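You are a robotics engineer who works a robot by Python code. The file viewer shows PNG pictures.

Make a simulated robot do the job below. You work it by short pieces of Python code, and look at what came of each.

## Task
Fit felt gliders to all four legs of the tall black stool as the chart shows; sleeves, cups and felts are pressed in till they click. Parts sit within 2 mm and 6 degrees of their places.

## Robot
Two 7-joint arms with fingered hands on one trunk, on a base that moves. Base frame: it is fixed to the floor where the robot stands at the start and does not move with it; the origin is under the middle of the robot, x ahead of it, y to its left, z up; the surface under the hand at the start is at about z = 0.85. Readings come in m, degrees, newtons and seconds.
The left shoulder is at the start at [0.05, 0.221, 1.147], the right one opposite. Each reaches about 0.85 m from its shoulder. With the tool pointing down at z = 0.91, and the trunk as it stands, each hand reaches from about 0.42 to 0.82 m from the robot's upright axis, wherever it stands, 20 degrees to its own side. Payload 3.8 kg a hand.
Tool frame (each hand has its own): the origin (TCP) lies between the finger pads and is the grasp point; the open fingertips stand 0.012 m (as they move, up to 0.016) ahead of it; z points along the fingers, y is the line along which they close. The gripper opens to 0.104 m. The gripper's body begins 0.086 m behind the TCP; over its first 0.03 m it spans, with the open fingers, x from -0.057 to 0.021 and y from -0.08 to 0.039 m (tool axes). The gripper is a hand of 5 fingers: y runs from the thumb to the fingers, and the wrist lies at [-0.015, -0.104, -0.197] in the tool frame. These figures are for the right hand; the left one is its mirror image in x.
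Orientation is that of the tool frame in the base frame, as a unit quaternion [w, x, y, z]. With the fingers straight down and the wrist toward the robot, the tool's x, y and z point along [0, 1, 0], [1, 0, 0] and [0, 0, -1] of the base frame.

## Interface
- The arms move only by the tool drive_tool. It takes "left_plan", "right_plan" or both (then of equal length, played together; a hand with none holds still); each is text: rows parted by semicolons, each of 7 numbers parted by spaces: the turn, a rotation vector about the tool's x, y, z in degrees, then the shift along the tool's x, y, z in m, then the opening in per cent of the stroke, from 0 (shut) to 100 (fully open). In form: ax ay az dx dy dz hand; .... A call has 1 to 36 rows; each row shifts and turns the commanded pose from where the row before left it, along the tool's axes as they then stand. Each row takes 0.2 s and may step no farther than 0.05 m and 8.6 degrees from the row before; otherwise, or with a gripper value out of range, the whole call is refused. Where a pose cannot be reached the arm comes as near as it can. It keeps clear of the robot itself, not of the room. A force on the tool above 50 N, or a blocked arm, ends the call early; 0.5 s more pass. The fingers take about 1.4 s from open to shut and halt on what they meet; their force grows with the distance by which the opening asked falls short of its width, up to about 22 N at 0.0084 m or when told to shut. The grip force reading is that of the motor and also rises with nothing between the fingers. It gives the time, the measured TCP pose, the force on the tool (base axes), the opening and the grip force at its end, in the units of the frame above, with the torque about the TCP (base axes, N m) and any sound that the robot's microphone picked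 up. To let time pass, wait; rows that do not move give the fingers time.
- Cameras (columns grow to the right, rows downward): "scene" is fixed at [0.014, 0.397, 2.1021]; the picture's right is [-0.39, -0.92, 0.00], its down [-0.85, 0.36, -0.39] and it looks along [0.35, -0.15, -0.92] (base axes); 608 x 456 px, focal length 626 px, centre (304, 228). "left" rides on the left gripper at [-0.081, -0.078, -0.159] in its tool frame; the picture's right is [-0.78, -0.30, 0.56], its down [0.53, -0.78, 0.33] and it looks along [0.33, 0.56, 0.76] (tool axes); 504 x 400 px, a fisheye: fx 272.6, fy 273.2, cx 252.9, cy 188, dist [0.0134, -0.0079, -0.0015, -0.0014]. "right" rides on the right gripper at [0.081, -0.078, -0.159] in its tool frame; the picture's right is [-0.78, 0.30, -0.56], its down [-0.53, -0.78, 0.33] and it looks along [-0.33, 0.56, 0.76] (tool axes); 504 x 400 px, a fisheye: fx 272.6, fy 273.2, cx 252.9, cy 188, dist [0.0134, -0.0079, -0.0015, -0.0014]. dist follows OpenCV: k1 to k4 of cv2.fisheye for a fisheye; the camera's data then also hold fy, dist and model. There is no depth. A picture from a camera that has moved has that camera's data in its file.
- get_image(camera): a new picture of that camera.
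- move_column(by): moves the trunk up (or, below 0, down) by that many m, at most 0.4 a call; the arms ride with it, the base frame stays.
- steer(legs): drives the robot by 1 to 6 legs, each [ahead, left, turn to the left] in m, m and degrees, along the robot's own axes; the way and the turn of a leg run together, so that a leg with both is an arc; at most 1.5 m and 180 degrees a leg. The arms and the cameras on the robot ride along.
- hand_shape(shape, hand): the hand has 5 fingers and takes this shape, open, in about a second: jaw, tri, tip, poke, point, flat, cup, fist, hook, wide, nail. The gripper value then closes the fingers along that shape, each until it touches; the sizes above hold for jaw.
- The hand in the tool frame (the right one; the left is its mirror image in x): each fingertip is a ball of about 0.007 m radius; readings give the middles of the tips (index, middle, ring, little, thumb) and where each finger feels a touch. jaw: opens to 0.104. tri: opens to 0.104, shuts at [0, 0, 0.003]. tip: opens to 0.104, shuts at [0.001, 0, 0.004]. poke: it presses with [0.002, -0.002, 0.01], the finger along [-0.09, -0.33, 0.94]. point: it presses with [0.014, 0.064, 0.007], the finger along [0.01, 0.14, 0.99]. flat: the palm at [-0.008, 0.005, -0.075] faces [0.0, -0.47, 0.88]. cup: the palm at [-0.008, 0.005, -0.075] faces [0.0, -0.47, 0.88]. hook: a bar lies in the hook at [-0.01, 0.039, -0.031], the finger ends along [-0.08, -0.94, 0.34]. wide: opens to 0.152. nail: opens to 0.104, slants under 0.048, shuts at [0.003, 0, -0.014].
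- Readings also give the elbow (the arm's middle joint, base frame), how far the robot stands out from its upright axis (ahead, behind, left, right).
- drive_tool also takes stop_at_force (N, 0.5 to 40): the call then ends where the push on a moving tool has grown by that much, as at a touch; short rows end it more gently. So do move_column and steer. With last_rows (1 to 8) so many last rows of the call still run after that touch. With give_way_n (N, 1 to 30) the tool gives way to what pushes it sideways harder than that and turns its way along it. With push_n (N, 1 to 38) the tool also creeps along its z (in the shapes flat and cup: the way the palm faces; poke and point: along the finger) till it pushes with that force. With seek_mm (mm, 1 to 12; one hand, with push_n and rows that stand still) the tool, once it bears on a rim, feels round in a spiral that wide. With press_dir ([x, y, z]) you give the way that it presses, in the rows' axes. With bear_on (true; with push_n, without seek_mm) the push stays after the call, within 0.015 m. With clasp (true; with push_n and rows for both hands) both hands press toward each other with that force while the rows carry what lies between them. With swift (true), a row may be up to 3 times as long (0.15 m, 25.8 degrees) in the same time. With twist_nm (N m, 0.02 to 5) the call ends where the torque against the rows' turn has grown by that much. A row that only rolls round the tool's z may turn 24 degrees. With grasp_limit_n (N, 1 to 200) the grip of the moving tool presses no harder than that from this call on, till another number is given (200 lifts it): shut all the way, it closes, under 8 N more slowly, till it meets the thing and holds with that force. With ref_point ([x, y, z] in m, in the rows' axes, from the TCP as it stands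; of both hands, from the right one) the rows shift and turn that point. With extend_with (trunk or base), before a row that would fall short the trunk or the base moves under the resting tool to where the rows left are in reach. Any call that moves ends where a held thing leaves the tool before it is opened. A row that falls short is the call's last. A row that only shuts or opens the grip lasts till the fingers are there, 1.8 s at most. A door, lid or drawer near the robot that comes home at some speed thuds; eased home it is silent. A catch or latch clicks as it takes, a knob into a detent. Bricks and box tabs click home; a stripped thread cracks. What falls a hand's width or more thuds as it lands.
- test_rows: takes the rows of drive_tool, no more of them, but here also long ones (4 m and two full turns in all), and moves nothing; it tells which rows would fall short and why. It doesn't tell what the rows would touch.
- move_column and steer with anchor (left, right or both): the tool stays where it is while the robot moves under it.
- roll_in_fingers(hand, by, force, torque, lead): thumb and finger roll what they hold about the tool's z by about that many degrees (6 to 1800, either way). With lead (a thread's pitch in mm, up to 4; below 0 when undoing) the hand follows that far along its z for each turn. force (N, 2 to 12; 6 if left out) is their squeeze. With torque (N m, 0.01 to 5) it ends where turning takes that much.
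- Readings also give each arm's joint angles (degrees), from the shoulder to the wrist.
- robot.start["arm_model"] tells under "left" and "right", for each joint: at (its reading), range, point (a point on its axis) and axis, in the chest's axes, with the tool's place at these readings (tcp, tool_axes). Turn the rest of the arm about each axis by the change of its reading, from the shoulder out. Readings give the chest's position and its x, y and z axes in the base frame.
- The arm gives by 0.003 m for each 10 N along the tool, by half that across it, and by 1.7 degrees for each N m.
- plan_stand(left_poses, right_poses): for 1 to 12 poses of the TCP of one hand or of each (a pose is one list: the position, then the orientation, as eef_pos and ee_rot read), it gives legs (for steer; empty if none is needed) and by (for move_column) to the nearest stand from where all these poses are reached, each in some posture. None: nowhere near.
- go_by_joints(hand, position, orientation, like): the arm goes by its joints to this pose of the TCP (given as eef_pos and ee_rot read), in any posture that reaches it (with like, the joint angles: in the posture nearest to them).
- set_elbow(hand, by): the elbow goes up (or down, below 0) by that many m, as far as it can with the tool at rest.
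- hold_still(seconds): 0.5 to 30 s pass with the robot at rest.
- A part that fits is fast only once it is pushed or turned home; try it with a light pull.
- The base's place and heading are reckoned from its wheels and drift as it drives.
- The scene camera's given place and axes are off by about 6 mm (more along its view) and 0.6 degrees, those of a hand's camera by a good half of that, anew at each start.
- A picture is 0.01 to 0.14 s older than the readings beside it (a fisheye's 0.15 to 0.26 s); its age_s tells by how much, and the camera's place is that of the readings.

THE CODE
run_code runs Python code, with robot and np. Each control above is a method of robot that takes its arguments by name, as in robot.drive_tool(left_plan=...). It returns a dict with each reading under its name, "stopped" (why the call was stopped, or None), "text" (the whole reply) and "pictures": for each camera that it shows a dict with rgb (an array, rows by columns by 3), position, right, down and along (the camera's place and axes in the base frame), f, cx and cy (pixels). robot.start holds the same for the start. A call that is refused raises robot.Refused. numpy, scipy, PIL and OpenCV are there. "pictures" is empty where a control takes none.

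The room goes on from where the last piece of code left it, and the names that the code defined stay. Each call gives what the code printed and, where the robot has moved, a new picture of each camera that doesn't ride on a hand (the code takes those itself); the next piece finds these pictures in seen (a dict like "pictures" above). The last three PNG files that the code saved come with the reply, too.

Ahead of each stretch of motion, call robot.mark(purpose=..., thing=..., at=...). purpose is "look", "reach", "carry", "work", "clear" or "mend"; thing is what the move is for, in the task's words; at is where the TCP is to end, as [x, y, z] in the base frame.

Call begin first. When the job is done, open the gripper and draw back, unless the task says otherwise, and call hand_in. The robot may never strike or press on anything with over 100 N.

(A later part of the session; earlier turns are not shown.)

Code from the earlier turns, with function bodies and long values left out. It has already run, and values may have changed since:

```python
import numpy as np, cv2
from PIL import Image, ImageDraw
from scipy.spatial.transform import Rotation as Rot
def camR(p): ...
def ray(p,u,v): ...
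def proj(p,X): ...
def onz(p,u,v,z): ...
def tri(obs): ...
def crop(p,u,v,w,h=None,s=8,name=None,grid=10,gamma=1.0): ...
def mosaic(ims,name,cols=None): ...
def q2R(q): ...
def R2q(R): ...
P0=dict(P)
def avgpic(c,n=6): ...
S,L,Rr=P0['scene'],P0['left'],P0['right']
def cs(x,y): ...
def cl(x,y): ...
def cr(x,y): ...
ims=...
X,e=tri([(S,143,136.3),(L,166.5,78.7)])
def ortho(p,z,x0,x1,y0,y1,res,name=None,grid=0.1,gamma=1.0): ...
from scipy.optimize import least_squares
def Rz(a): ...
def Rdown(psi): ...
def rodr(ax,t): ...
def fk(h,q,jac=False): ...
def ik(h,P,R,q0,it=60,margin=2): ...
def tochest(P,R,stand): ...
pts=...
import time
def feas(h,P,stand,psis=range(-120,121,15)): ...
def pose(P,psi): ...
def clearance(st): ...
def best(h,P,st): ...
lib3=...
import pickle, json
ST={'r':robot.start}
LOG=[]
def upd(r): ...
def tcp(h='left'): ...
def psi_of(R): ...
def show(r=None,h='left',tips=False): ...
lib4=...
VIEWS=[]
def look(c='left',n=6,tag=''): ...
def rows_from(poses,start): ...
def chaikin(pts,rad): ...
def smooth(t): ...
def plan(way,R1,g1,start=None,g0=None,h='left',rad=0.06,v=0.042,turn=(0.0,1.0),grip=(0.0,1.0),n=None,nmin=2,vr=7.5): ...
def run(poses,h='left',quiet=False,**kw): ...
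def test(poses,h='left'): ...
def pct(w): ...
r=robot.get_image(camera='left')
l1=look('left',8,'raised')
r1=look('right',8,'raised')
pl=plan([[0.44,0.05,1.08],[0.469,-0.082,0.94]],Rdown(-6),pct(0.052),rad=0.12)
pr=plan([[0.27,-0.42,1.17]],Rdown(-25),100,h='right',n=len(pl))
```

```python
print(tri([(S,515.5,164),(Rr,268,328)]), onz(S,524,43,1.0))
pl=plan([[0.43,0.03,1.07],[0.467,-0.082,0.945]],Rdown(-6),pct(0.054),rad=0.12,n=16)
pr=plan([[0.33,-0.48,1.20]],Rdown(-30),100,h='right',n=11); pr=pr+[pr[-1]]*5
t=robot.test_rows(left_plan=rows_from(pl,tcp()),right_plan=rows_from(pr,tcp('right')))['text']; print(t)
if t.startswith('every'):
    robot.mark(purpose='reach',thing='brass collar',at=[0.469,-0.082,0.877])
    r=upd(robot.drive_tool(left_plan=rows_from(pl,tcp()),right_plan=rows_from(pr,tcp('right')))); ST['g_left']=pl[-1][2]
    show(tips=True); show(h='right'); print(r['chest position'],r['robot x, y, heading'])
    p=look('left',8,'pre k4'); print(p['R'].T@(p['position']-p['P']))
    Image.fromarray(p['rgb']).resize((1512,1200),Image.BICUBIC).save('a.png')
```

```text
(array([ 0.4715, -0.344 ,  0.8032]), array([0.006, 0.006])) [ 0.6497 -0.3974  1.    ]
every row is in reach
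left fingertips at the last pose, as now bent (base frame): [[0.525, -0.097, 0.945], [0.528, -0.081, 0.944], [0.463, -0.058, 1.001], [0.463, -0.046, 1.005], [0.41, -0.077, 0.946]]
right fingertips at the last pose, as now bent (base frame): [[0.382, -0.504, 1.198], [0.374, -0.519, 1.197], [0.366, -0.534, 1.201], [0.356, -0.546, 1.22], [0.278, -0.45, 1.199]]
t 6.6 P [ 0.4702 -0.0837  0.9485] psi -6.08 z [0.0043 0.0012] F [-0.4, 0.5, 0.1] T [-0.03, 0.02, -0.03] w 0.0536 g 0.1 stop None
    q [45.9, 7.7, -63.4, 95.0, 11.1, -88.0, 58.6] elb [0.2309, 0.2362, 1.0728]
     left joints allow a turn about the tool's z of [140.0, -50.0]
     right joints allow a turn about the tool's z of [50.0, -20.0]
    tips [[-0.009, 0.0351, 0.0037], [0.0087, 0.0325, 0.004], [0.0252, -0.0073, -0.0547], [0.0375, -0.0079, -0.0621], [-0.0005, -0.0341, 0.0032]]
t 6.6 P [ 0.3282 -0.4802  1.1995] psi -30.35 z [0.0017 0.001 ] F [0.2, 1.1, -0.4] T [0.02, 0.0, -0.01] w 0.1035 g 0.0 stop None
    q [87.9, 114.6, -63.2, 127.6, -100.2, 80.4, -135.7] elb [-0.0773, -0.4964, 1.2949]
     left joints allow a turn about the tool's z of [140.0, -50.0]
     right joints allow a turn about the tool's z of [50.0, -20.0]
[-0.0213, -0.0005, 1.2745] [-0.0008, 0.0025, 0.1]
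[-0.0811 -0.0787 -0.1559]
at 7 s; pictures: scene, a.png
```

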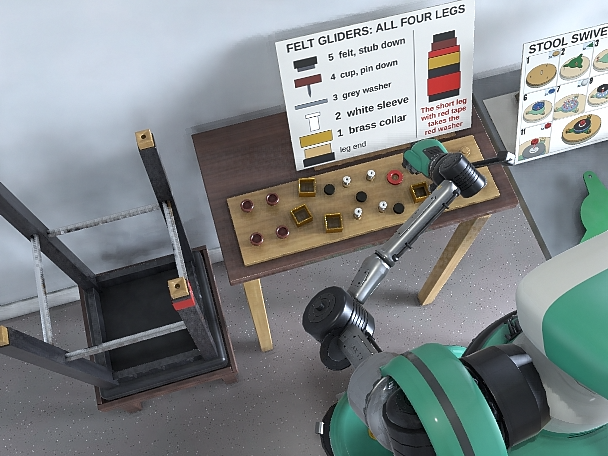

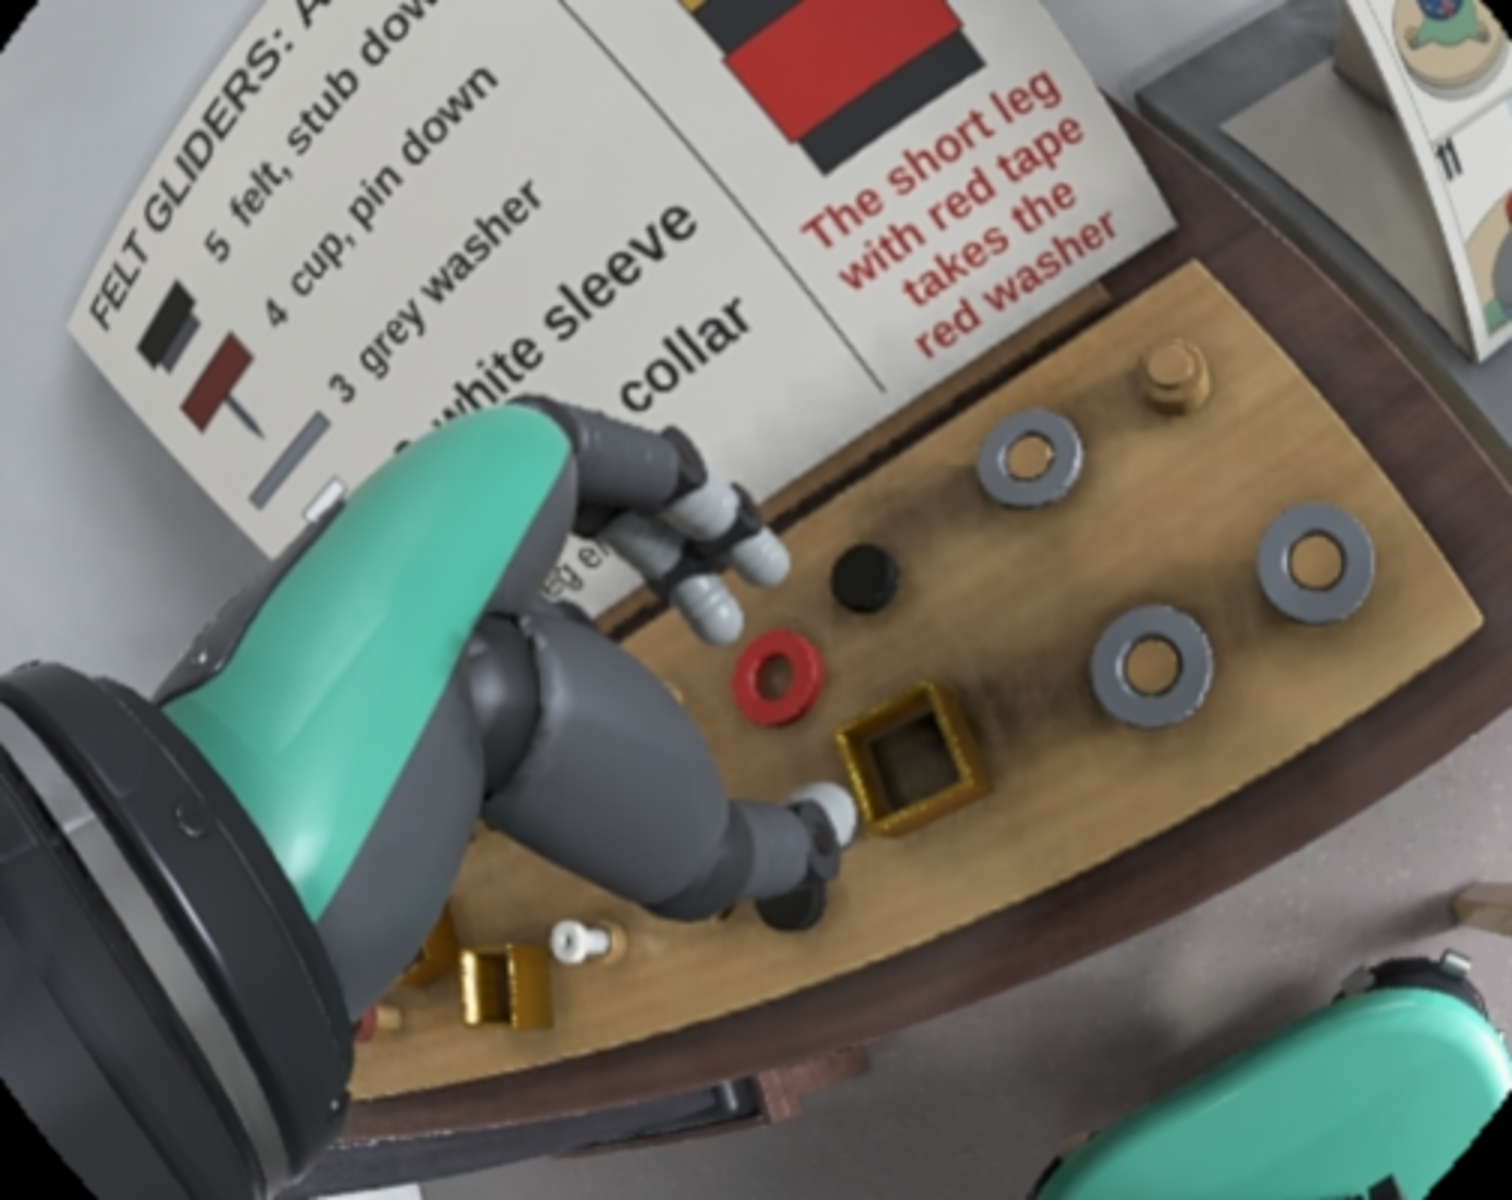

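```python
lib5=r'''
from scipy.ndimage import map_coordinates, gaussian_filter
M0P={'left':np.array([-0.081,-0.078,-0.159]),'right':np.array([0.081,-0.078,-0.159])}
def _orth(M):
    U,_,Vt=np.linalg.svd(M); return U@Vt
M0R={'left':_orth(np.array([[-0.7763,-0.2952,0.5570],[0.5345,-0.7767,0.3330],[0.3343,0.5563,0.7607]]).T),
     'right':_orth(np.array([[-0.7763,0.2952,-0.5570],[-0.5345,-0.7767,0.3330],[-0.3343,0.5563,0.7607]]).T)}
MOUNT={'left':np.zeros(6),'right':np.zeros(6),'scene':np.zeros(6)}
def rv(w): return Rot.from_rotvec(w).as_matrix()
def mkcam(p,pos,Rc):
    return {'position':pos,'Rc':Rc,'f':p['f'],'fy':p.get('fy'),'cx':p['cx'],'cy':p['cy'],'dist':p.get('dist'),'model':p.get('model'),'rgb':p['rgb'],'cam':p['cam']}
_camR0=globals().get('_camR0',camR)
def camR(p): return p['Rc'] if 'Rc' in p else _camR0(p)
def cam_from_tool(p,P,R,m=None):
    c=p['cam']; m=MOUNT[c] if m is None else m
    return mkcam(p,P+R@(M0P[c]+m[:3]),R@rv(m[3:])@M0R[c])
def tool_from_given(p):
    c=p['cam']; R=_camR0(p)@M0R[c].T; return np.array(p['position'])-R@M0P[c],R
def tool0(p):
    P2,R2=tool_from_given(p); return (p['P']+P2)/2,_orth(p['R']+R2)
def toolcam(p): return cam_from_tool(p,np.zeros(3),np.eye(3))
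def handmask(p):
    m=np.zeros(p['rgb'].shape[:2],np.uint8)
    if p['cam']=='scene': return m
    poly=np.array([(0,650),(160,680),(330,490),(520,385),(700,415),(715,480),(600,560),(650,640),(735,760),(790,800),(780,900),(700,930),(490,840),(365,1020),(360,1110),(280,1200),(0,1200)])/3.
    if p['cam']=='right': poly[:,0]=516-poly[:,0]; poly[poly[:,0]>500,0]=504
    cv2.fillPoly(m,[poly.round().astype(np.int32)],1)
    uv=proj(toolcam(p),p['tips']); fl=(lambda a:(516-a[0],a[1])) if p['cam']=='right' else (lambda a:a)
    for k,b,rad in [(0,(228,155),12),(1,(205,178),12),(4,(245,285),16)]:
        cv2.line(m,tuple(int(x) for x in fl(b)),tuple(int(x) for x in uv[k].round()),1,2*rad)
    if p['tips'][2][2]>-0.03:
        for k in (2,3): cv2.line(m,tuple(int(x) for x in fl((190,185))),tuple(int(x) for x in uv[k].round()),1,24)
    return m
WOOD={'left':(150,115,68),'right':(140,115,78),'scene':(165,135,85)}
def feat(p,kind):
    a=p['rgb'].astype(float); R,G,B=a[...,0],a[...,1],a[...,2]; w=WOOD[p['cam']]
    if kind=='brass': return R-B*w[0]/w[2]
    if kind=='blue': return B-R*w[2]/w[0]
    if kind=='red': return R-G*w[0]/w[1]
    if kind=='dark': return -(R+G+B)/3
    if kind=='light': return (R+G+B)/3
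    if kind=='white': return B
    if kind=='notG': return -G
    if kind=='warm': return R-B
def find_edges(F,uv,nrm,sign,rng,mask=None,thr=3.0):
    """edge offset along nrm; sign +1: feature is high inside (against nrm), 0: any"""
    t=np.arange(-rng-1.5,rng+1.501,0.25); tg=np.stack([-nrm[:,1],nrm[:,0]],1)
    def prof(Fi):
        pr=0
        for o in (-.6,0,.6):
            q=uv[:,None,:]+t[None,:,None]*nrm[:,None,:]+o*tg[:,None,:]
            pr=pr+map_coordinates(Fi,[q[...,1],q[...,0]],order=1,mode='nearest')/3
        pr=gaussian_filter(pr,(0,2.0)); return -np.gradient(pr,0.25,axis=1)
    if F.ndim==3: g=np.sqrt(sum(prof(F[...,k])**2 for k in range(3))/3)
    else: g=prof(F); g=np.abs(g) if sign==0 else g*sign
    wt=np.exp(-0.5*(t/(rng*1.0))**2); pk=(g[:,1:-1]>=g[:,:-2])&(g[:,1:-1]>=g[:,2:])&(np.abs(t[1:-1])<=rng)
    sc=np.where(pk,g[:,1:-1]*wt[1:-1],-1); k=sc.argmax(1)+1; i=np.arange(len(uv))
    a,b,c=g[i,k-1],g[i,k],g[i,k+1]; off=t[k]+0.25*0.5*(a-c)/np.minimum(a-2*b+c,-1e-9)
    ok=(sc.max(1)>0)&(b>thr)&(uv[:,0]>3)&(uv[:,1]>3)&(uv[:,0]<F.shape[1]-4)&(uv[:,1]<F.shape[0]-4)
    if mask is not None:
        ii=np.clip(uv.round().astype(int),0,[F.shape[1]-1,F.shape[0]-1]); ok&=mask[ii[:,1],ii[:,0]]==0
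    return off,ok,b
def circ(n):
    a=np.arange(n)*2*np.pi/n; u=np.stack([np.cos(a),np.sin(a),0*a],1); return u,u,np.stack([-np.sin(a),np.cos(a),0*a],1)
def sq(n):
    U=[];N=[];Tt=[]
    for k in range(4):
        Rk=Rz(90*k)
        for s in np.linspace(-.78,.78,n): U.append(Rk@[1,s,0]); N.append(Rk@[1,0,0]); Tt.append(Rk@[0,1,0])
    return np.array(U),np.array(N),np.array(Tt)
CU=circ(36); SQ=sq(8)
# an edge set: (shape, size key, top offset key or 0, bottom offset key or None, feature, sign)
def edge_samples(cam,C,Ro,dim,spec):
    """returns unit outline points U, size key, depth keys per point, tangents, normals"""
    shape,rk,top,bot,ft,sg=spec[:6]; U,N,Tt=CU if shape=='c' else SQ
    dz=lambda k:0 if k is None else dim[k]
    X=C+(U*dim[rk]-[0,0,dz(top)])@Ro.T; toc=cam['position']-X; toc/=np.linalg.norm(toc,axis=1)[:,None]
    face=np.einsum('ij,ij->i',N@Ro.T,toc); mode=spec[6] if len(spec)>6 else 'sil'
    lam=np.zeros(len(U)); keep=np.ones(len(U),bool)
    if mode=='sil': lam=(face>0)*1.0
    elif mode=='far': keep=face<0
    elif mode=='near': keep=face>0
    elif mode=='nearbot': keep=face>0.03; lam[:]=1
    U,N,Tt,lam=U[keep],N[keep],Tt[keep],lam[keep]
    if shape=='s' and mode in('sil','vert'):
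        if mode=='vert': U,N,Tt,lam=U[:0],N[:0],Tt[:0],lam[:0]
        f4=face.reshape(4,-1).mean(1)
        for k in range(4):
            if f4[k]*f4[(k+1)%4]<0 and min(abs(f4[k]),abs(f4[(k+1)%4]))>0.04:
                u=Rz(90*k)@[.985,.985,0]
                for l in (.3,.5,.7):
                    U=np.r_[U,[u]]; N=np.r_[N,[u/np.linalg.norm(u)]]; Tt=np.r_[Tt,[[0,0,1]]]; lam=np.r_[lam,l]
    return U,N,Tt,lam
def edge_pts(C,Ro,dim,spec,U,lam):
    dz=lambda k:0 if k is None else dim[k]
    X=U*dim[spec[1]]; X[:,2]=-(dz(spec[2])*(1-lam)+dz(spec[3])*lam); return C+X@Ro.T
def measure(p,cam,C,Ro,dim,spec,rng,mask):
    U,N,Tt,lam=edge_samples(cam,C,Ro,dim,spec)
    if len(U)==0: return None
    X=edge_pts(C,Ro,dim,spec,U,lam); uv=proj(cam,X); tg=proj(cam,X+1e-4*Tt@Ro.T)-uv; tg/=np.linalg.norm(tg,axis=1)[:,None]
    nr=np.stack([tg[:,1],-tg[:,0]],1); s=np.sign(np.einsum('ij,ij->i',nr,proj(cam,X+1e-4*N@Ro.T)-uv)); nr*=s[:,None]
    key='F_'+spec[4]
    if key not in p: p[key]=p['rgb'].astype(float) if spec[4]=='rgb' else feat(p,spec[4])
    off,ok,b=find_edges(p[key],uv,nr,spec[5],rng,mask)
    if ok.sum()==0: return None
    return dict(spec=spec,U=U[ok],lam=lam[ok],n=nr[ok],uv=(uv+off[:,None]*nr)[ok],b=b[ok],frac=ok.mean())
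def eres(cam,C,Ro,dim,m): return np.einsum('ij,ij->i',proj(cam,edge_pts(C,Ro,dim,m['spec'],m['U'],m['lam']))-m['uv'],m['n'])
DIM=dict(ka=.018,kb=.015,kh=.020,fr=.012,fh=.007,wr=.0178,wi=.0088,wh=.003,rh=.006,sr=.0085,sh=.003,si=.002,cr=.014,ch=.008,ci=.0095,ta=.0142,th=.02,tr=.005)
SPEC={'k':[('s','ka',None,'kh','brass',1)],'f':[('c','fr',None,'fh','dark',1)],'w':[('c','wr',None,'wh','blue',1)],
'r':[('c','wr',None,'rh','red',1)],'s':[('c','sr',None,'sh','white',1,'far'),('c','si',None,None,'dark',1,'all')],'c':[('c','cr',None,'ch','notG',1,'far'),('c','ci',None,None,'dark',1,'all')]}
def draw(cam,items,u,v,w,h=None,s=8,name=None,gamma=1.0,ms=(),dim=None):
    im=crop(cam,u,v,w,h,s=s,gamma=gamma,grid=20); u0,v0,_=im.info['o']; d=ImageDraw.Draw(im); dim=dim or DIM
    for C,Ro,specs in items:
        for sp in specs:
            U,N,Tt,lam=edge_samples(cam,C,Ro,dim,sp)
            if len(U)==0: continue
            for q in (proj(cam,edge_pts(C,Ro,dim,sp,U,lam))-[u0-.5,v0-.5])*s: d.ellipse([q[0]-1.2,q[1]-1.2,q[0]+1.2,q[1]+1.2],fill=(0,255,0))
    for m in ms:
        for q in (m['uv']-[u0-.5,v0-.5])*s: d.ellipse([q[0]-1,q[1]-1,q[0]+1,q[1]+1],fill=(255,0,255))
    if name: im.save(name)
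    return im
'''
open('lib5.py','w').write(lib5); exec(lib5)
for p in VIEWS:
    if p['cam']!='scene':
        P2,R2=tool_from_given(p); print(p['id'],p['cam'],p['tag'],(P2-p['P'])*1000,np.degrees(Rot.from_matrix(R2@p['R'].T).as_rotvec()))
# hand-read centres in the close view, to start from
pk=VIEWS[-1]
def c3(x,y): return (x/3-.5,y/3-.5)
obs0={'red':c3(775,676),'f4':c3(862,573),'w1':c3(1029,456),'w2':c3(1152,665),'w3':c3(1316,563),'sl3':c3(568,942),'k4':c3(900,750)}
obsR={'red':cr(728,816),'f4':cr(884,873),'w1':cr(1080,1004),'w2':cr(954,1238),'w3':cr(1110,1332),'sl3':cr(280,724),'k4':cr(745,1050)}
for k in obs0: print(k,*tri([(pk,*obs0[k]),(Rr,*obsR[k])]))
im=pk['rgb'].copy(); im[handmask(pk)>0]//=2
uv=proj(toolcam(pk),pk['tips']); I=Image.fromarray(im).resize((1512,1200),Image.BICUBIC); d=ImageDraw.Draw(I)
for q in (uv+.5)*3: d.ellipse([q[0]-3,q[1]-3,q[0]+3,q[1]+3],fill=(255,0,0))
I.save('a.png')
```

```text
1 left start [-0.5632  1.2405 -1.1572] [-0.0013 -0.0295  0.0142]
2 right start [ 0.1766  1.6739 -1.4485] [-0.0207  0.0392 -0.0026]
3 left raised [-0.6412 -1.3337  0.4653] [-0.2098  0.0176 -0.1296]
4 right raised [-0.2237 -0.2249 -0.2949] [-0.1401 -0.0202 -0.0414]
6 left pre k4 [-0.4077  0.0975 -2.9368] [ 0.0479 -0.0949 -0.0074]
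red [ 0.5323 -0.0503  0.8548] [0.0005 0.0005]
f4 [ 0.5415 -0.1     0.8583] [0.0011 0.0011]
w1 [ 0.5339 -0.1731  0.8618] [0.0005 0.0005]
w2 [ 0.4498 -0.1625  0.8631] [0.0001 0.0001]
w3 [ 0.4417 -0.2201  0.8641] [0.0001 0.0001]
sl3 [0.4786 0.0708 0.8751] [0.0007 0.0007]
k4 [ 0.4721 -0.0837  0.8702] [0.0016 0.0016]
at 7 s; pictures: a.png
```

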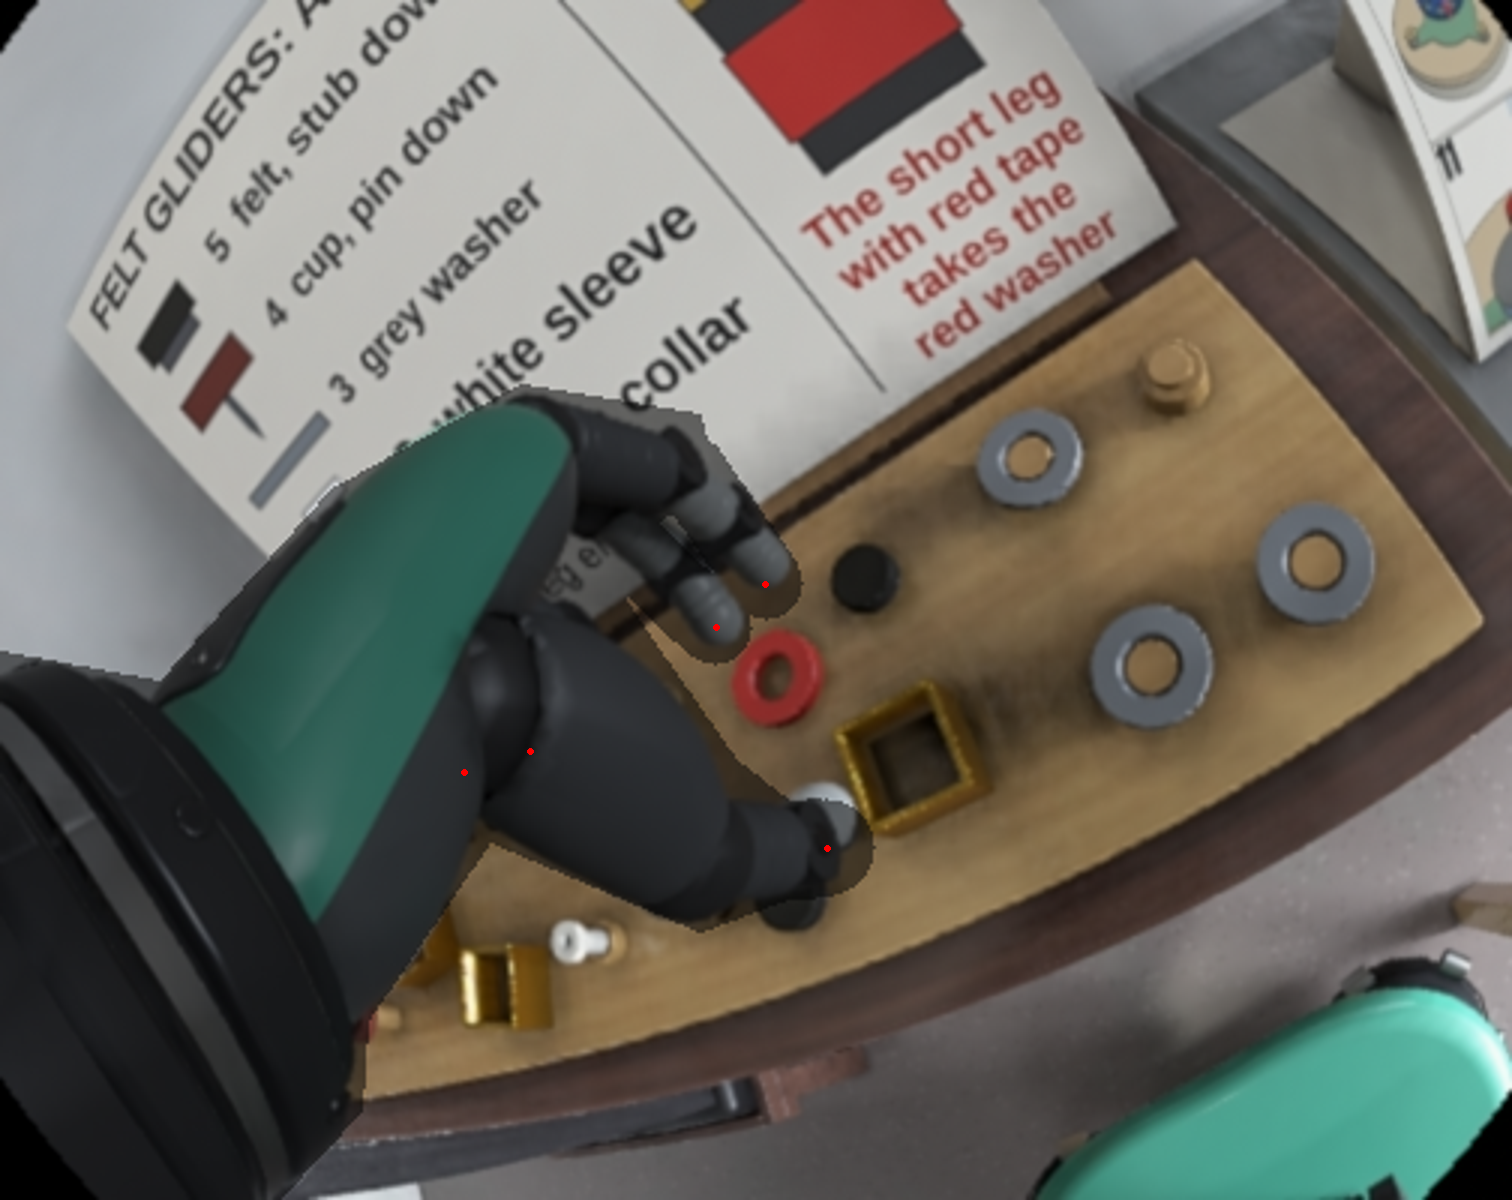

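```python
V={p['id']:p for p in VIEWS}
pobs={k:[(o[0]['id'],o[1],o[2]) for o in v] for k,v in pts.items() if not k.startswith('k1') and k!='w3'}
for k in obs0:
    if k!='k4': pobs.setdefault(k,[]).append((6,*obs0[k]))
for k,xy in dict(sl1=(1323,301),sl2=(1393,262),sl3=(1400,404),sl4=(1473,361),red=(1466,263),f1=(1274,347),f2=(1389,348),c1=(1001,466),c2=(1085,423),c3=(1051,582),c4=(1142,537),tray=(940,467)).items(): pobs[k].append((3,*c3(*xy)))
for k,xy in dict(sl1=(275,571),sl2=(347,630),sl3=(188,675),sl4=(264,739),red=(396,712),f1=(219,541),f2=(256,652),f3=(298,794),f4=(470,740),w1=(565,802),w2=(501,911),w3=(577,958),c1=(42,341),c2=(91,393),tray=(62,296),tray2=(589,1037)).items(): pobs[k].append((4,*c3(*xy)))
pobs['w3'].append((0,*cs(1554,395))); pobs['tray2'].append((6,*c3(1483,620)))
pobs['chBL']=[(0,296.3,170),(1,368.5,65),(2,81,104.5),(3,*c3(1151,319)),(4,*c3(238,421))]
pobs['chTL']=[(0,274.6,41.8),(4,*c3(497,17)),(6,*c3(66,326))]
pobs['chBR']=[(4,*c3(712,808)),(6,*c3(1179,226))]
pobs['line']=[(0,416,137),(2,*cr(1085,773)),(4,*c3(571,689)),(6,*c3(885,391))]
pobs['tab']=[(0,192,135.5),(1,249.5,76.5),(2,79,11.5),(3,*c3(830,317)),(4,*c3(221,149))]
pobs['A']=[(0,143,136.3),(1,166.5,78.7),(3,*c3(632,337))]
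def getcam(p,dv=None,m=None):
    c=p['cam']; m=MOUNT[c] if m is None else m
    if c=='scene': return mkcam(p,np.array(p['position'])+m[:3],rv(m[3:])@_camR0(p))
    dv=p.get('dv',np.zeros(6)) if dv is None else dv
    if 'T0' not in p: p['T0']=tool0(p)
    P,R=p['T0']; return cam_from_tool(p,P+dv[:3],rv(dv[3:])@R,m)
names=list(pobs); X0=np.array([tri([(V[i],u,v) for i,u,v in pobs[k]])[0] for k in names])
hv=[1,2,3,4,6]
def unpack(x):
    ms={'left':x[:6],'right':x[6:12],'scene':x[12:18]}; dvs={i:x[18+6*j:24+6*j] for j,i in enumerate(hv)}
    return ms,dvs,x[18+6*len(hv):].reshape(-1,3)
def res(x):
    ms,dvs,X=unpack(x); cams={i:getcam(V[i],dvs.get(i),ms[V[i]['cam']]) for i in [0]+hv}; r=[]
    for k,Xk in zip(names,X):
        for i,u,v in pobs[k]: r+=list((proj(cams[i],Xk)-[u,v])/0.5)
    for c,m in ms.items(): r+=list(m/([.003]*3+[.006]*3 if c!='scene' else [.007]*3+[.01]*3))
    for d in dvs.values(): r+=list(d/([.0008]*3+[.002]*3))
    return np.array(r)
so=least_squares(res,np.r_[np.zeros(18+6*len(hv)),X0.ravel()],loss='soft_l1',x_scale=0.001)
ms,dvs,X=unpack(so.x); print(np.sqrt(np.mean(res(so.x)**2)))
cov=np.linalg.inv(so.jac.T@so.jac); sd=np.sqrt(np.diag(cov))
for j,(c,m) in enumerate(ms.items()): print(c,m[:3]*1000,np.degrees(m[3:]),'sd',sd[6*j:6*j+3]*1000,np.degrees(sd[6*j+3:6*j+6]))
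for i,d in dvs.items(): print(i,d[:3]*1000,np.degrees(d[3:]))
for k,Xk in zip(names,X): print(k,Xk)
MOUNT.update({c:m.copy() for c,m in ms.items()})
for i,d in dvs.items(): V[i]['dv']=d.copy()
LM=dict(zip(names,X))
ims=[]
for p in (V[1],V[3],V[6]):
    tc=toolcam(p)
    for k in (0,4):
        c=proj(tc,p['tips'][k]); im=crop(p,*c,70,s=7); u0,v0,s=im.info['o']; d=ImageDraw.Draw(im)
        for t in p['tips']:
            q=(proj(tc,t)-[u0-.5,v0-.5])*s; rr=.007/np.linalg.norm(t-tc['position'])*273*s; d.ellipse([q[0]-rr,q[1]-rr,q[0]+rr,q[1]+rr],outline=(255,0,0))
        ims.append(im)
mosaic(ims[0::2]+ims[1::2],'a.png',3)
```

```text
Traceback (most recent call last):
  File "code13", line 3, in <module>
    pobs={k:[(o[0]['id'],o[1],o[2]) for o in v] for k,v in pts.items() if not k.startswith('k1') and k!='w3'}
                                                           ^^^^^^^^^
AttributeError: 'numpy.ndarray' object has no attribute 'items'. Did you mean: 'item'?
at 7 s; pictures: none, as the robot has not moved
```

```python
V={p['id']:p for p in VIEWS}
pobs={
 'sl1':[(0,*cs(762,386)),(1,*cl(1145,283)),(2,*cr(475,508))],
 'sl2':[(0,*cs(908,349)),(1,*cl(1333,187)),(2,*cr(626,636))],
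 'sl3':[(0,*cs(831,578)),(1,*cl(1392,541)),(2,*cr(280,724))],
 'sl4':[(0,*cs(981,539)),(1,*cl(1588,431)),(2,*cr(442,866))],
 'red':[(0,*cs(1051,371)),(1,*cl(1537,211)),(2,*cr(728,816))],
 'f1':[(0,*cs(657,444)),(1,*cl(1014,422)),(2,*cr(360,450))],
 'f2':[(0,*cs(849,487)),(1,*cl(1345,415)),(2,*cr(430,683))],
 'f3':[(0,*cs(1073,558)),(2,*cr(518,989))],
 'f4':[(0,*cs(1156,304)),(2,*cr(884,873))],
 'w1':[(0,*cs(1332,249)),(2,*cr(1080,1004))],
 'w2':[(0,*cs(1412,433)),(2,*cr(954,1238))],
 'c1':[(0,*cs(163,541)),(1,*cl(228,772)),(2,*cr(25,55))],
 'c2':[(0,*cs(315,503)),(1,*cl(463,638)),(2,*cr(113,153))],
 'c3':[(0,*cs(220,739)),(1,*cl(362,1080))],
 'c4':[(0,*cs(376,698)),(1,*cl(635,938))],
 'tray':[(0,*cs(41,503)),(1,*cl(74,796))],
 'tray2':[(0,*cs(1680,478)),(2,*cr(1135,1488))]}
for k in obs0:
    if k!='k4': pobs.setdefault(k,[]).append((6,*obs0[k]))
for k,xy in dict(sl1=(1323,301),sl2=(1393,262),sl3=(1400,404),sl4=(1473,361),red=(1466,263),f1=(1274,347),f2=(1389,348),c1=(1001,466),c2=(1085,423),c3=(1051,582),c4=(1142,537),tray=(940,467)).items(): pobs[k].append((3,*c3(*xy)))
for k,xy in dict(sl1=(275,571),sl2=(347,630),sl3=(188,675),sl4=(264,739),red=(396,712),f1=(219,541),f2=(256,652),f3=(298,794),f4=(470,740),w1=(565,802),w2=(501,911),w3=(577,958),c1=(42,341),c2=(91,393),tray=(62,296),tray2=(589,1037)).items(): pobs[k].append((4,*c3(*xy)))
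pobs['w3'].append((0,*cs(1554,395))); pobs['tray2'].append((6,*c3(1483,620)))
pobs['chBL']=[(0,296.3,170),(1,368.5,65),(2,81,104.5),(3,*c3(1151,319)),(4,*c3(238,421))]
pobs['chTL']=[(0,274.6,41.8),(4,*c3(497,17)),(6,*c3(66,326))]
pobs['chBR']=[(4,*c3(712,808)),(6,*c3(1179,226))]
pobs['line']=[(0,416,137),(2,*cr(1085,773)),(4,*c3(571,689)),(6,*c3(885,391))]
pobs['tab']=[(0,192,135.5),(1,249.5,76.5),(2,79,11.5),(3,*c3(830,317)),(4,*c3(221,149))]
pobs['A']=[(0,143,136.3),(1,166.5,78.7),(3,*c3(632,337))]
def getcam(p,dv=None,m=None):
    c=p['cam']; m=MOUNT[c] if m is None else m
    if c=='scene': return mkcam(p,np.array(p['position'])+m[:3],rv(m[3:])@_camR0(p))
    dv=p.get('dv',np.zeros(6)) if dv is None else dv
    if 'T0' not in p: p['T0']=tool0(p)
    P,R=p['T0']; return cam_from_tool(p,P+dv[:3],rv(dv[3:])@R,m)
names=list(pobs); X0=np.array([tri([(V[i],u,v) for i,u,v in pobs[k]])[0] for k in names])
hv=[1,2,3,4,6]
def unpack(x):
    ms={'left':x[:6],'right':x[6:12],'scene':x[12:18]}; dvs={i:x[18+6*j:24+6*j] for j,i in enumerate(hv)}
    return ms,dvs,x[18+6*len(hv):].reshape(-1,3)
def res(x):
    ms,dvs,X=unpack(x); cams={i:getcam(V[i],dvs.get(i),ms[V[i]['cam']]) for i in [0]+hv}; r=[]
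    for k,Xk in zip(names,X):
        for i,u,v in pobs[k]: r+=list((proj(cams[i],Xk)-[u,v])/0.5)
    for c,m in ms.items(): r+=list(m/([.003]*3+[.006]*3 if c!='scene' else [.007]*3+[.01]*3))
    for d in dvs.values(): r+=list(d/([.0008]*3+[.002]*3))
    return np.array(r)
so=least_squares(res,np.r_[np.zeros(18+6*len(hv)),X0.ravel()],loss='soft_l1',x_scale=0.001)
ms,dvs,X=unpack(so.x); print(np.sqrt(np.mean(res(so.x)**2)))
cov=np.linalg.inv(so.jac.T@so.jac); sd=np.sqrt(np.diag(cov))
for j,(c,m) in enumerate(ms.items()): print(c,m[:3]*1000,np.degrees(m[3:]),'sd',sd[6*j:6*j+3]*1000,np.degrees(sd[6*j+3:6*j+6]))
for i,d in dvs.items(): print(i,d[:3]*1000,np.degrees(d[3:]))
for k,Xk in zip(names,X): print(k,Xk)
MOUNT.update({c:m.copy() for c,m in ms.items()})
for i,d in dvs.items(): V[i]['dv']=d.copy()
LM=dict(zip(names,X))
ims=[]
for p in (V[1],V[3],V[6]):
    tc=toolcam(p)
    for k in (0,4):
        c=proj(tc,p['tips'][k]); im=crop(p,*c,70,s=7); u0,v0,s=im.info['o']; d=ImageDraw.Draw(im)
        for t in p['tips']:
            q=(proj(tc,t)-[u0-.5,v0-.5])*s; rr=.007/np.linalg.norm(t-tc['position'])*273*s; d.ellipse([q[0]-rr,q[1]-rr,q[0]+rr,q[1]+rr],outline=(255,0,0))
        ims.append(im)
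mosaic(ims[0::2]+ims[1::2],'a.png',3)
```

```text
0.37296569542792735
left [ 3.0042  0.1436 -1.8775] [-0.0241 -0.2207 -0.1903] sd [3.2216 2.2311 2.9946] [0.2331 0.1839 0.1729]
right [-2.167  -0.086   3.0833] [ 0.0558 -0.0193  0.1181] sd [3.1377 2.249  3.0709] [0.2383 0.2059 0.1874]
scene [-2.6589 -2.5878  3.3823] [-0.3028 -0.2075 -0.192 ] sd [5.5233 5.4016 4.6688] [0.2252 0.2666 0.1855]
1 [-0.0539  0.0082 -0.0763] [-0.0043 -0.0125 -0.0496]
2 [-0.0417 -0.4622 -0.3789] [-0.0735  0.0122  0.0015]
3 [ 0.1319 -0.1208  0.1924] [-0.0346 -0.0068  0.0267]
4 [0.0353 0.2932 0.1951] [ 0.0744 -0.0106 -0.0103]
6 [-0.0375  0.2843  0.0019] [0.007  0.0201 0.0359]
sl1 [0.5544 0.0531 0.8873]
sl2 [ 0.5479 -0.0025  0.8874]
sl3 [0.4746 0.0631 0.8879]
sl4 [0.4678 0.0074 0.8882]
red [ 0.5255 -0.0529  0.8703]
f1 [0.5539 0.0946 0.8747]
f2 [0.5101 0.0377 0.8748]
f3 [ 0.4525 -0.0243  0.8751]
f4 [ 0.5339 -0.1002  0.874 ]
w1 [ 0.5268 -0.1696  0.8781]
w2 [ 0.4472 -0.1598  0.8783]
c1 [0.5817 0.2757 0.8909]
c2 [0.5751 0.2201 0.89  ]
c3 [0.5032 0.2854 0.8894]
c4 [0.4957 0.2299 0.8905]
tray [0.6269 0.3095 0.8624]
tray2 [ 0.3963 -0.2469  0.8668]
w3 [ 0.4398 -0.2147  0.8791]
chBL [0.6326 0.139  0.8575]
chTL [0.7815 0.1193 1.1175]
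chBR [ 0.5776 -0.2791  0.8558]
line [ 0.599  -0.1454  0.8665]
tab [0.8186 0.3248 0.8477]
A [0.7575 0.4244 1.0008]
at 7 s; pictures: a.png
```

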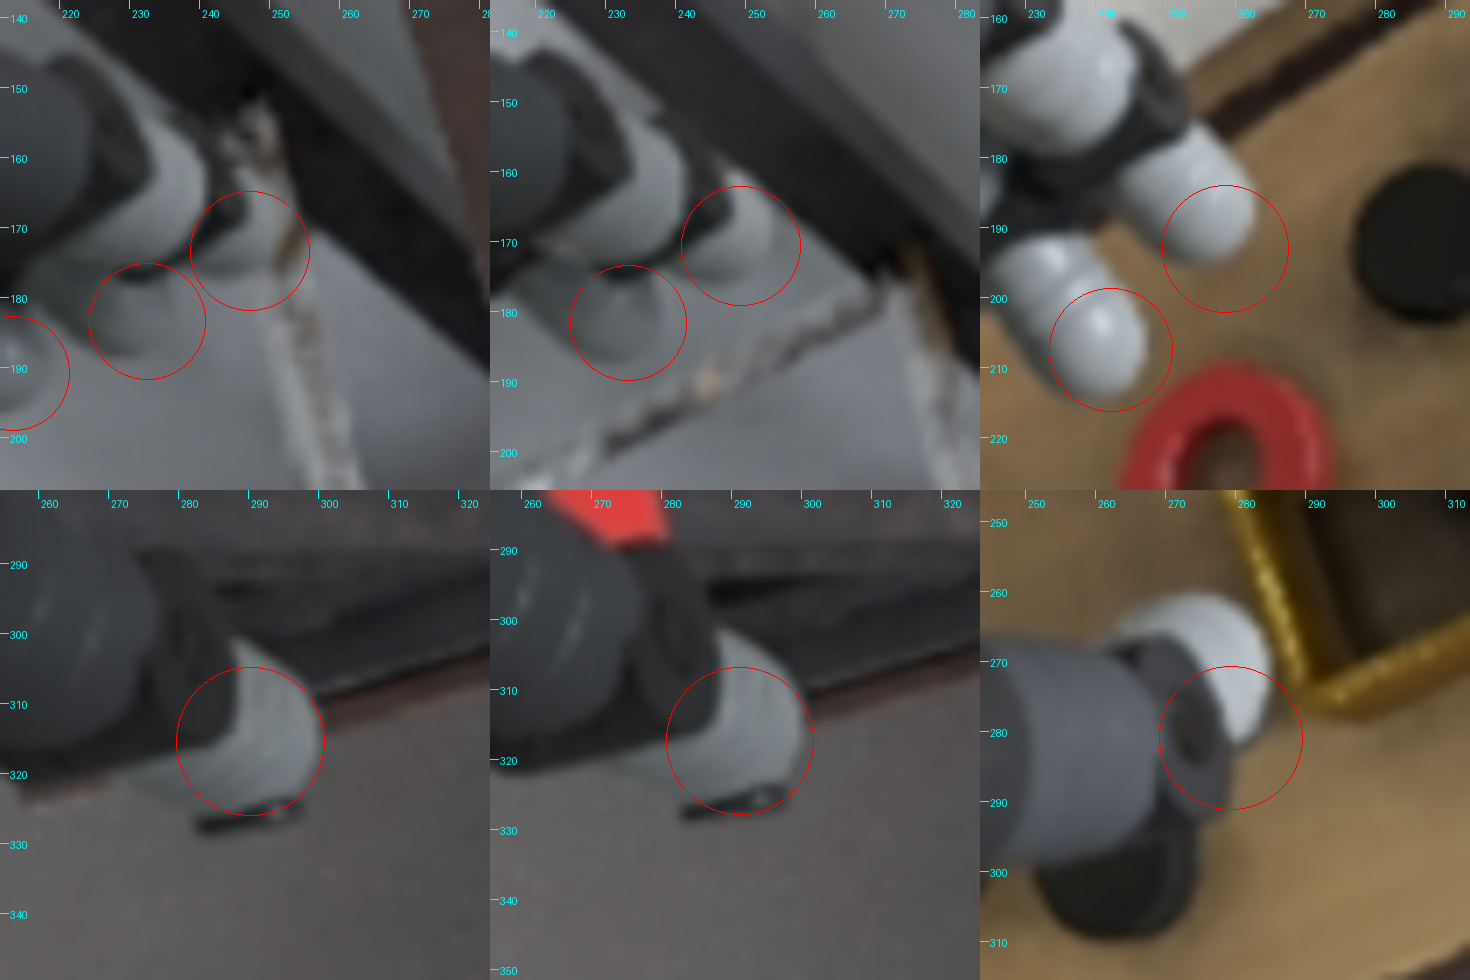

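```python
import re
def q_tips(rows,h='left'):
    t=robot.test_rows(**{h+'_plan':rows})['text']
    return np.array(json.loads(re.search(r'\(base frame\): (\[\[.*\]\])',t).group(1)))
t0=time.time()
a=q_tips('0 0 0 0 0 0 52'); print(a, time.time()-t0)
P,R=tcp(); print((a-P)@R); print(ST['r']['left_fingertips'])
r=robot.get_image(camera='left'); print(r['text'],r['taken']); p=r['pictures']['left']; print(p['position'],V[6]['position'])
print(np.abs(p['rgb'].astype(float)-V[6]['rgb']).mean())
CH=np.array(ST['r']['chest position']); CR=np.array(ST['r']['chest axes']).T
pf,rf,_=fk('left',ST['r']['left_joint angles']); print(CR@pf+CH,P)
```

```text
[[ 0.502 -0.096  0.944]
 [ 0.502 -0.078  0.944]
 [ 0.464 -0.058  1.003]
 [ 0.464 -0.046  1.01 ]
 [ 0.435 -0.08   0.945]] 0.059412240982055664
[[-0.0089  0.0329  0.0046]
 [ 0.009   0.031   0.0046]
 [ 0.025  -0.0087 -0.0545]
 [ 0.0369 -0.0099 -0.0615]
 [-0.0001 -0.0354  0.0034]]
[[-0.009, 0.0351, 0.0037], [0.0087, 0.0325, 0.004], [0.0252, -0.0073, -0.0547], [0.0375, -0.0079, -0.0621], [-0.0005, -0.0341, 0.0032]]
taken 
[ 0.3827 -0.1562  1.1039] [ 0.3827 -0.1562  1.1039]
7.34891865079365
[ 0.4687 -0.0836  0.9481] [ 0.4702 -0.0837  0.9485]
at 7 s; pictures: scene
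```

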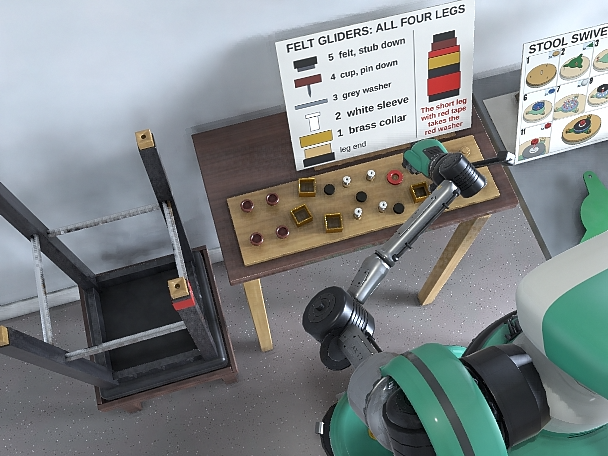

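```python
pn=look('left',8,'pre k4 again')
ims=[]
for p in (V[6],pn):
    tc=toolcam(p); im=crop(p,275,245,140,150,s=6); u0,v0,s=im.info['o']; d=ImageDraw.Draw(im)
    for t in p['tips'][[0,1,4]]:
        q=(proj(tc,t)-[u0-.5,v0-.5])*s; rr=.007/np.linalg.norm(t-tc['position'])*273*s; d.ellipse([q[0]-rr,q[1]-rr,q[0]+rr,q[1]+rr],outline=(255,0,0))
    ims.append(im)
mosaic(ims,'a.png')
print(np.abs(pn['rgb'].astype(float)-V[6]['rgb']).mean())
ps=[robot.get_image(camera='left')['pictures']['left'] for _ in range(5)]
print([(q['age_s'],q['rgb'].mean().round(2)) for q in ps], V[6]['rgb'].mean())
Image.fromarray(np.clip(128+2*(pn['rgb'].astype(float)-V[6]['rgb']),0,255).astype(np.uint8)).resize((1008,800)).save('b.png')
```

```text
2.9732589285714286
[(0.195, np.float64(113.11)), (0.195, np.float64(105.03)), (0.195, np.float64(111.36)), (0.195, np.float64(118.05)), (0.195, np.float64(108.11))] 112.52941302910052
at 7 s; pictures: a.png, b.png
```

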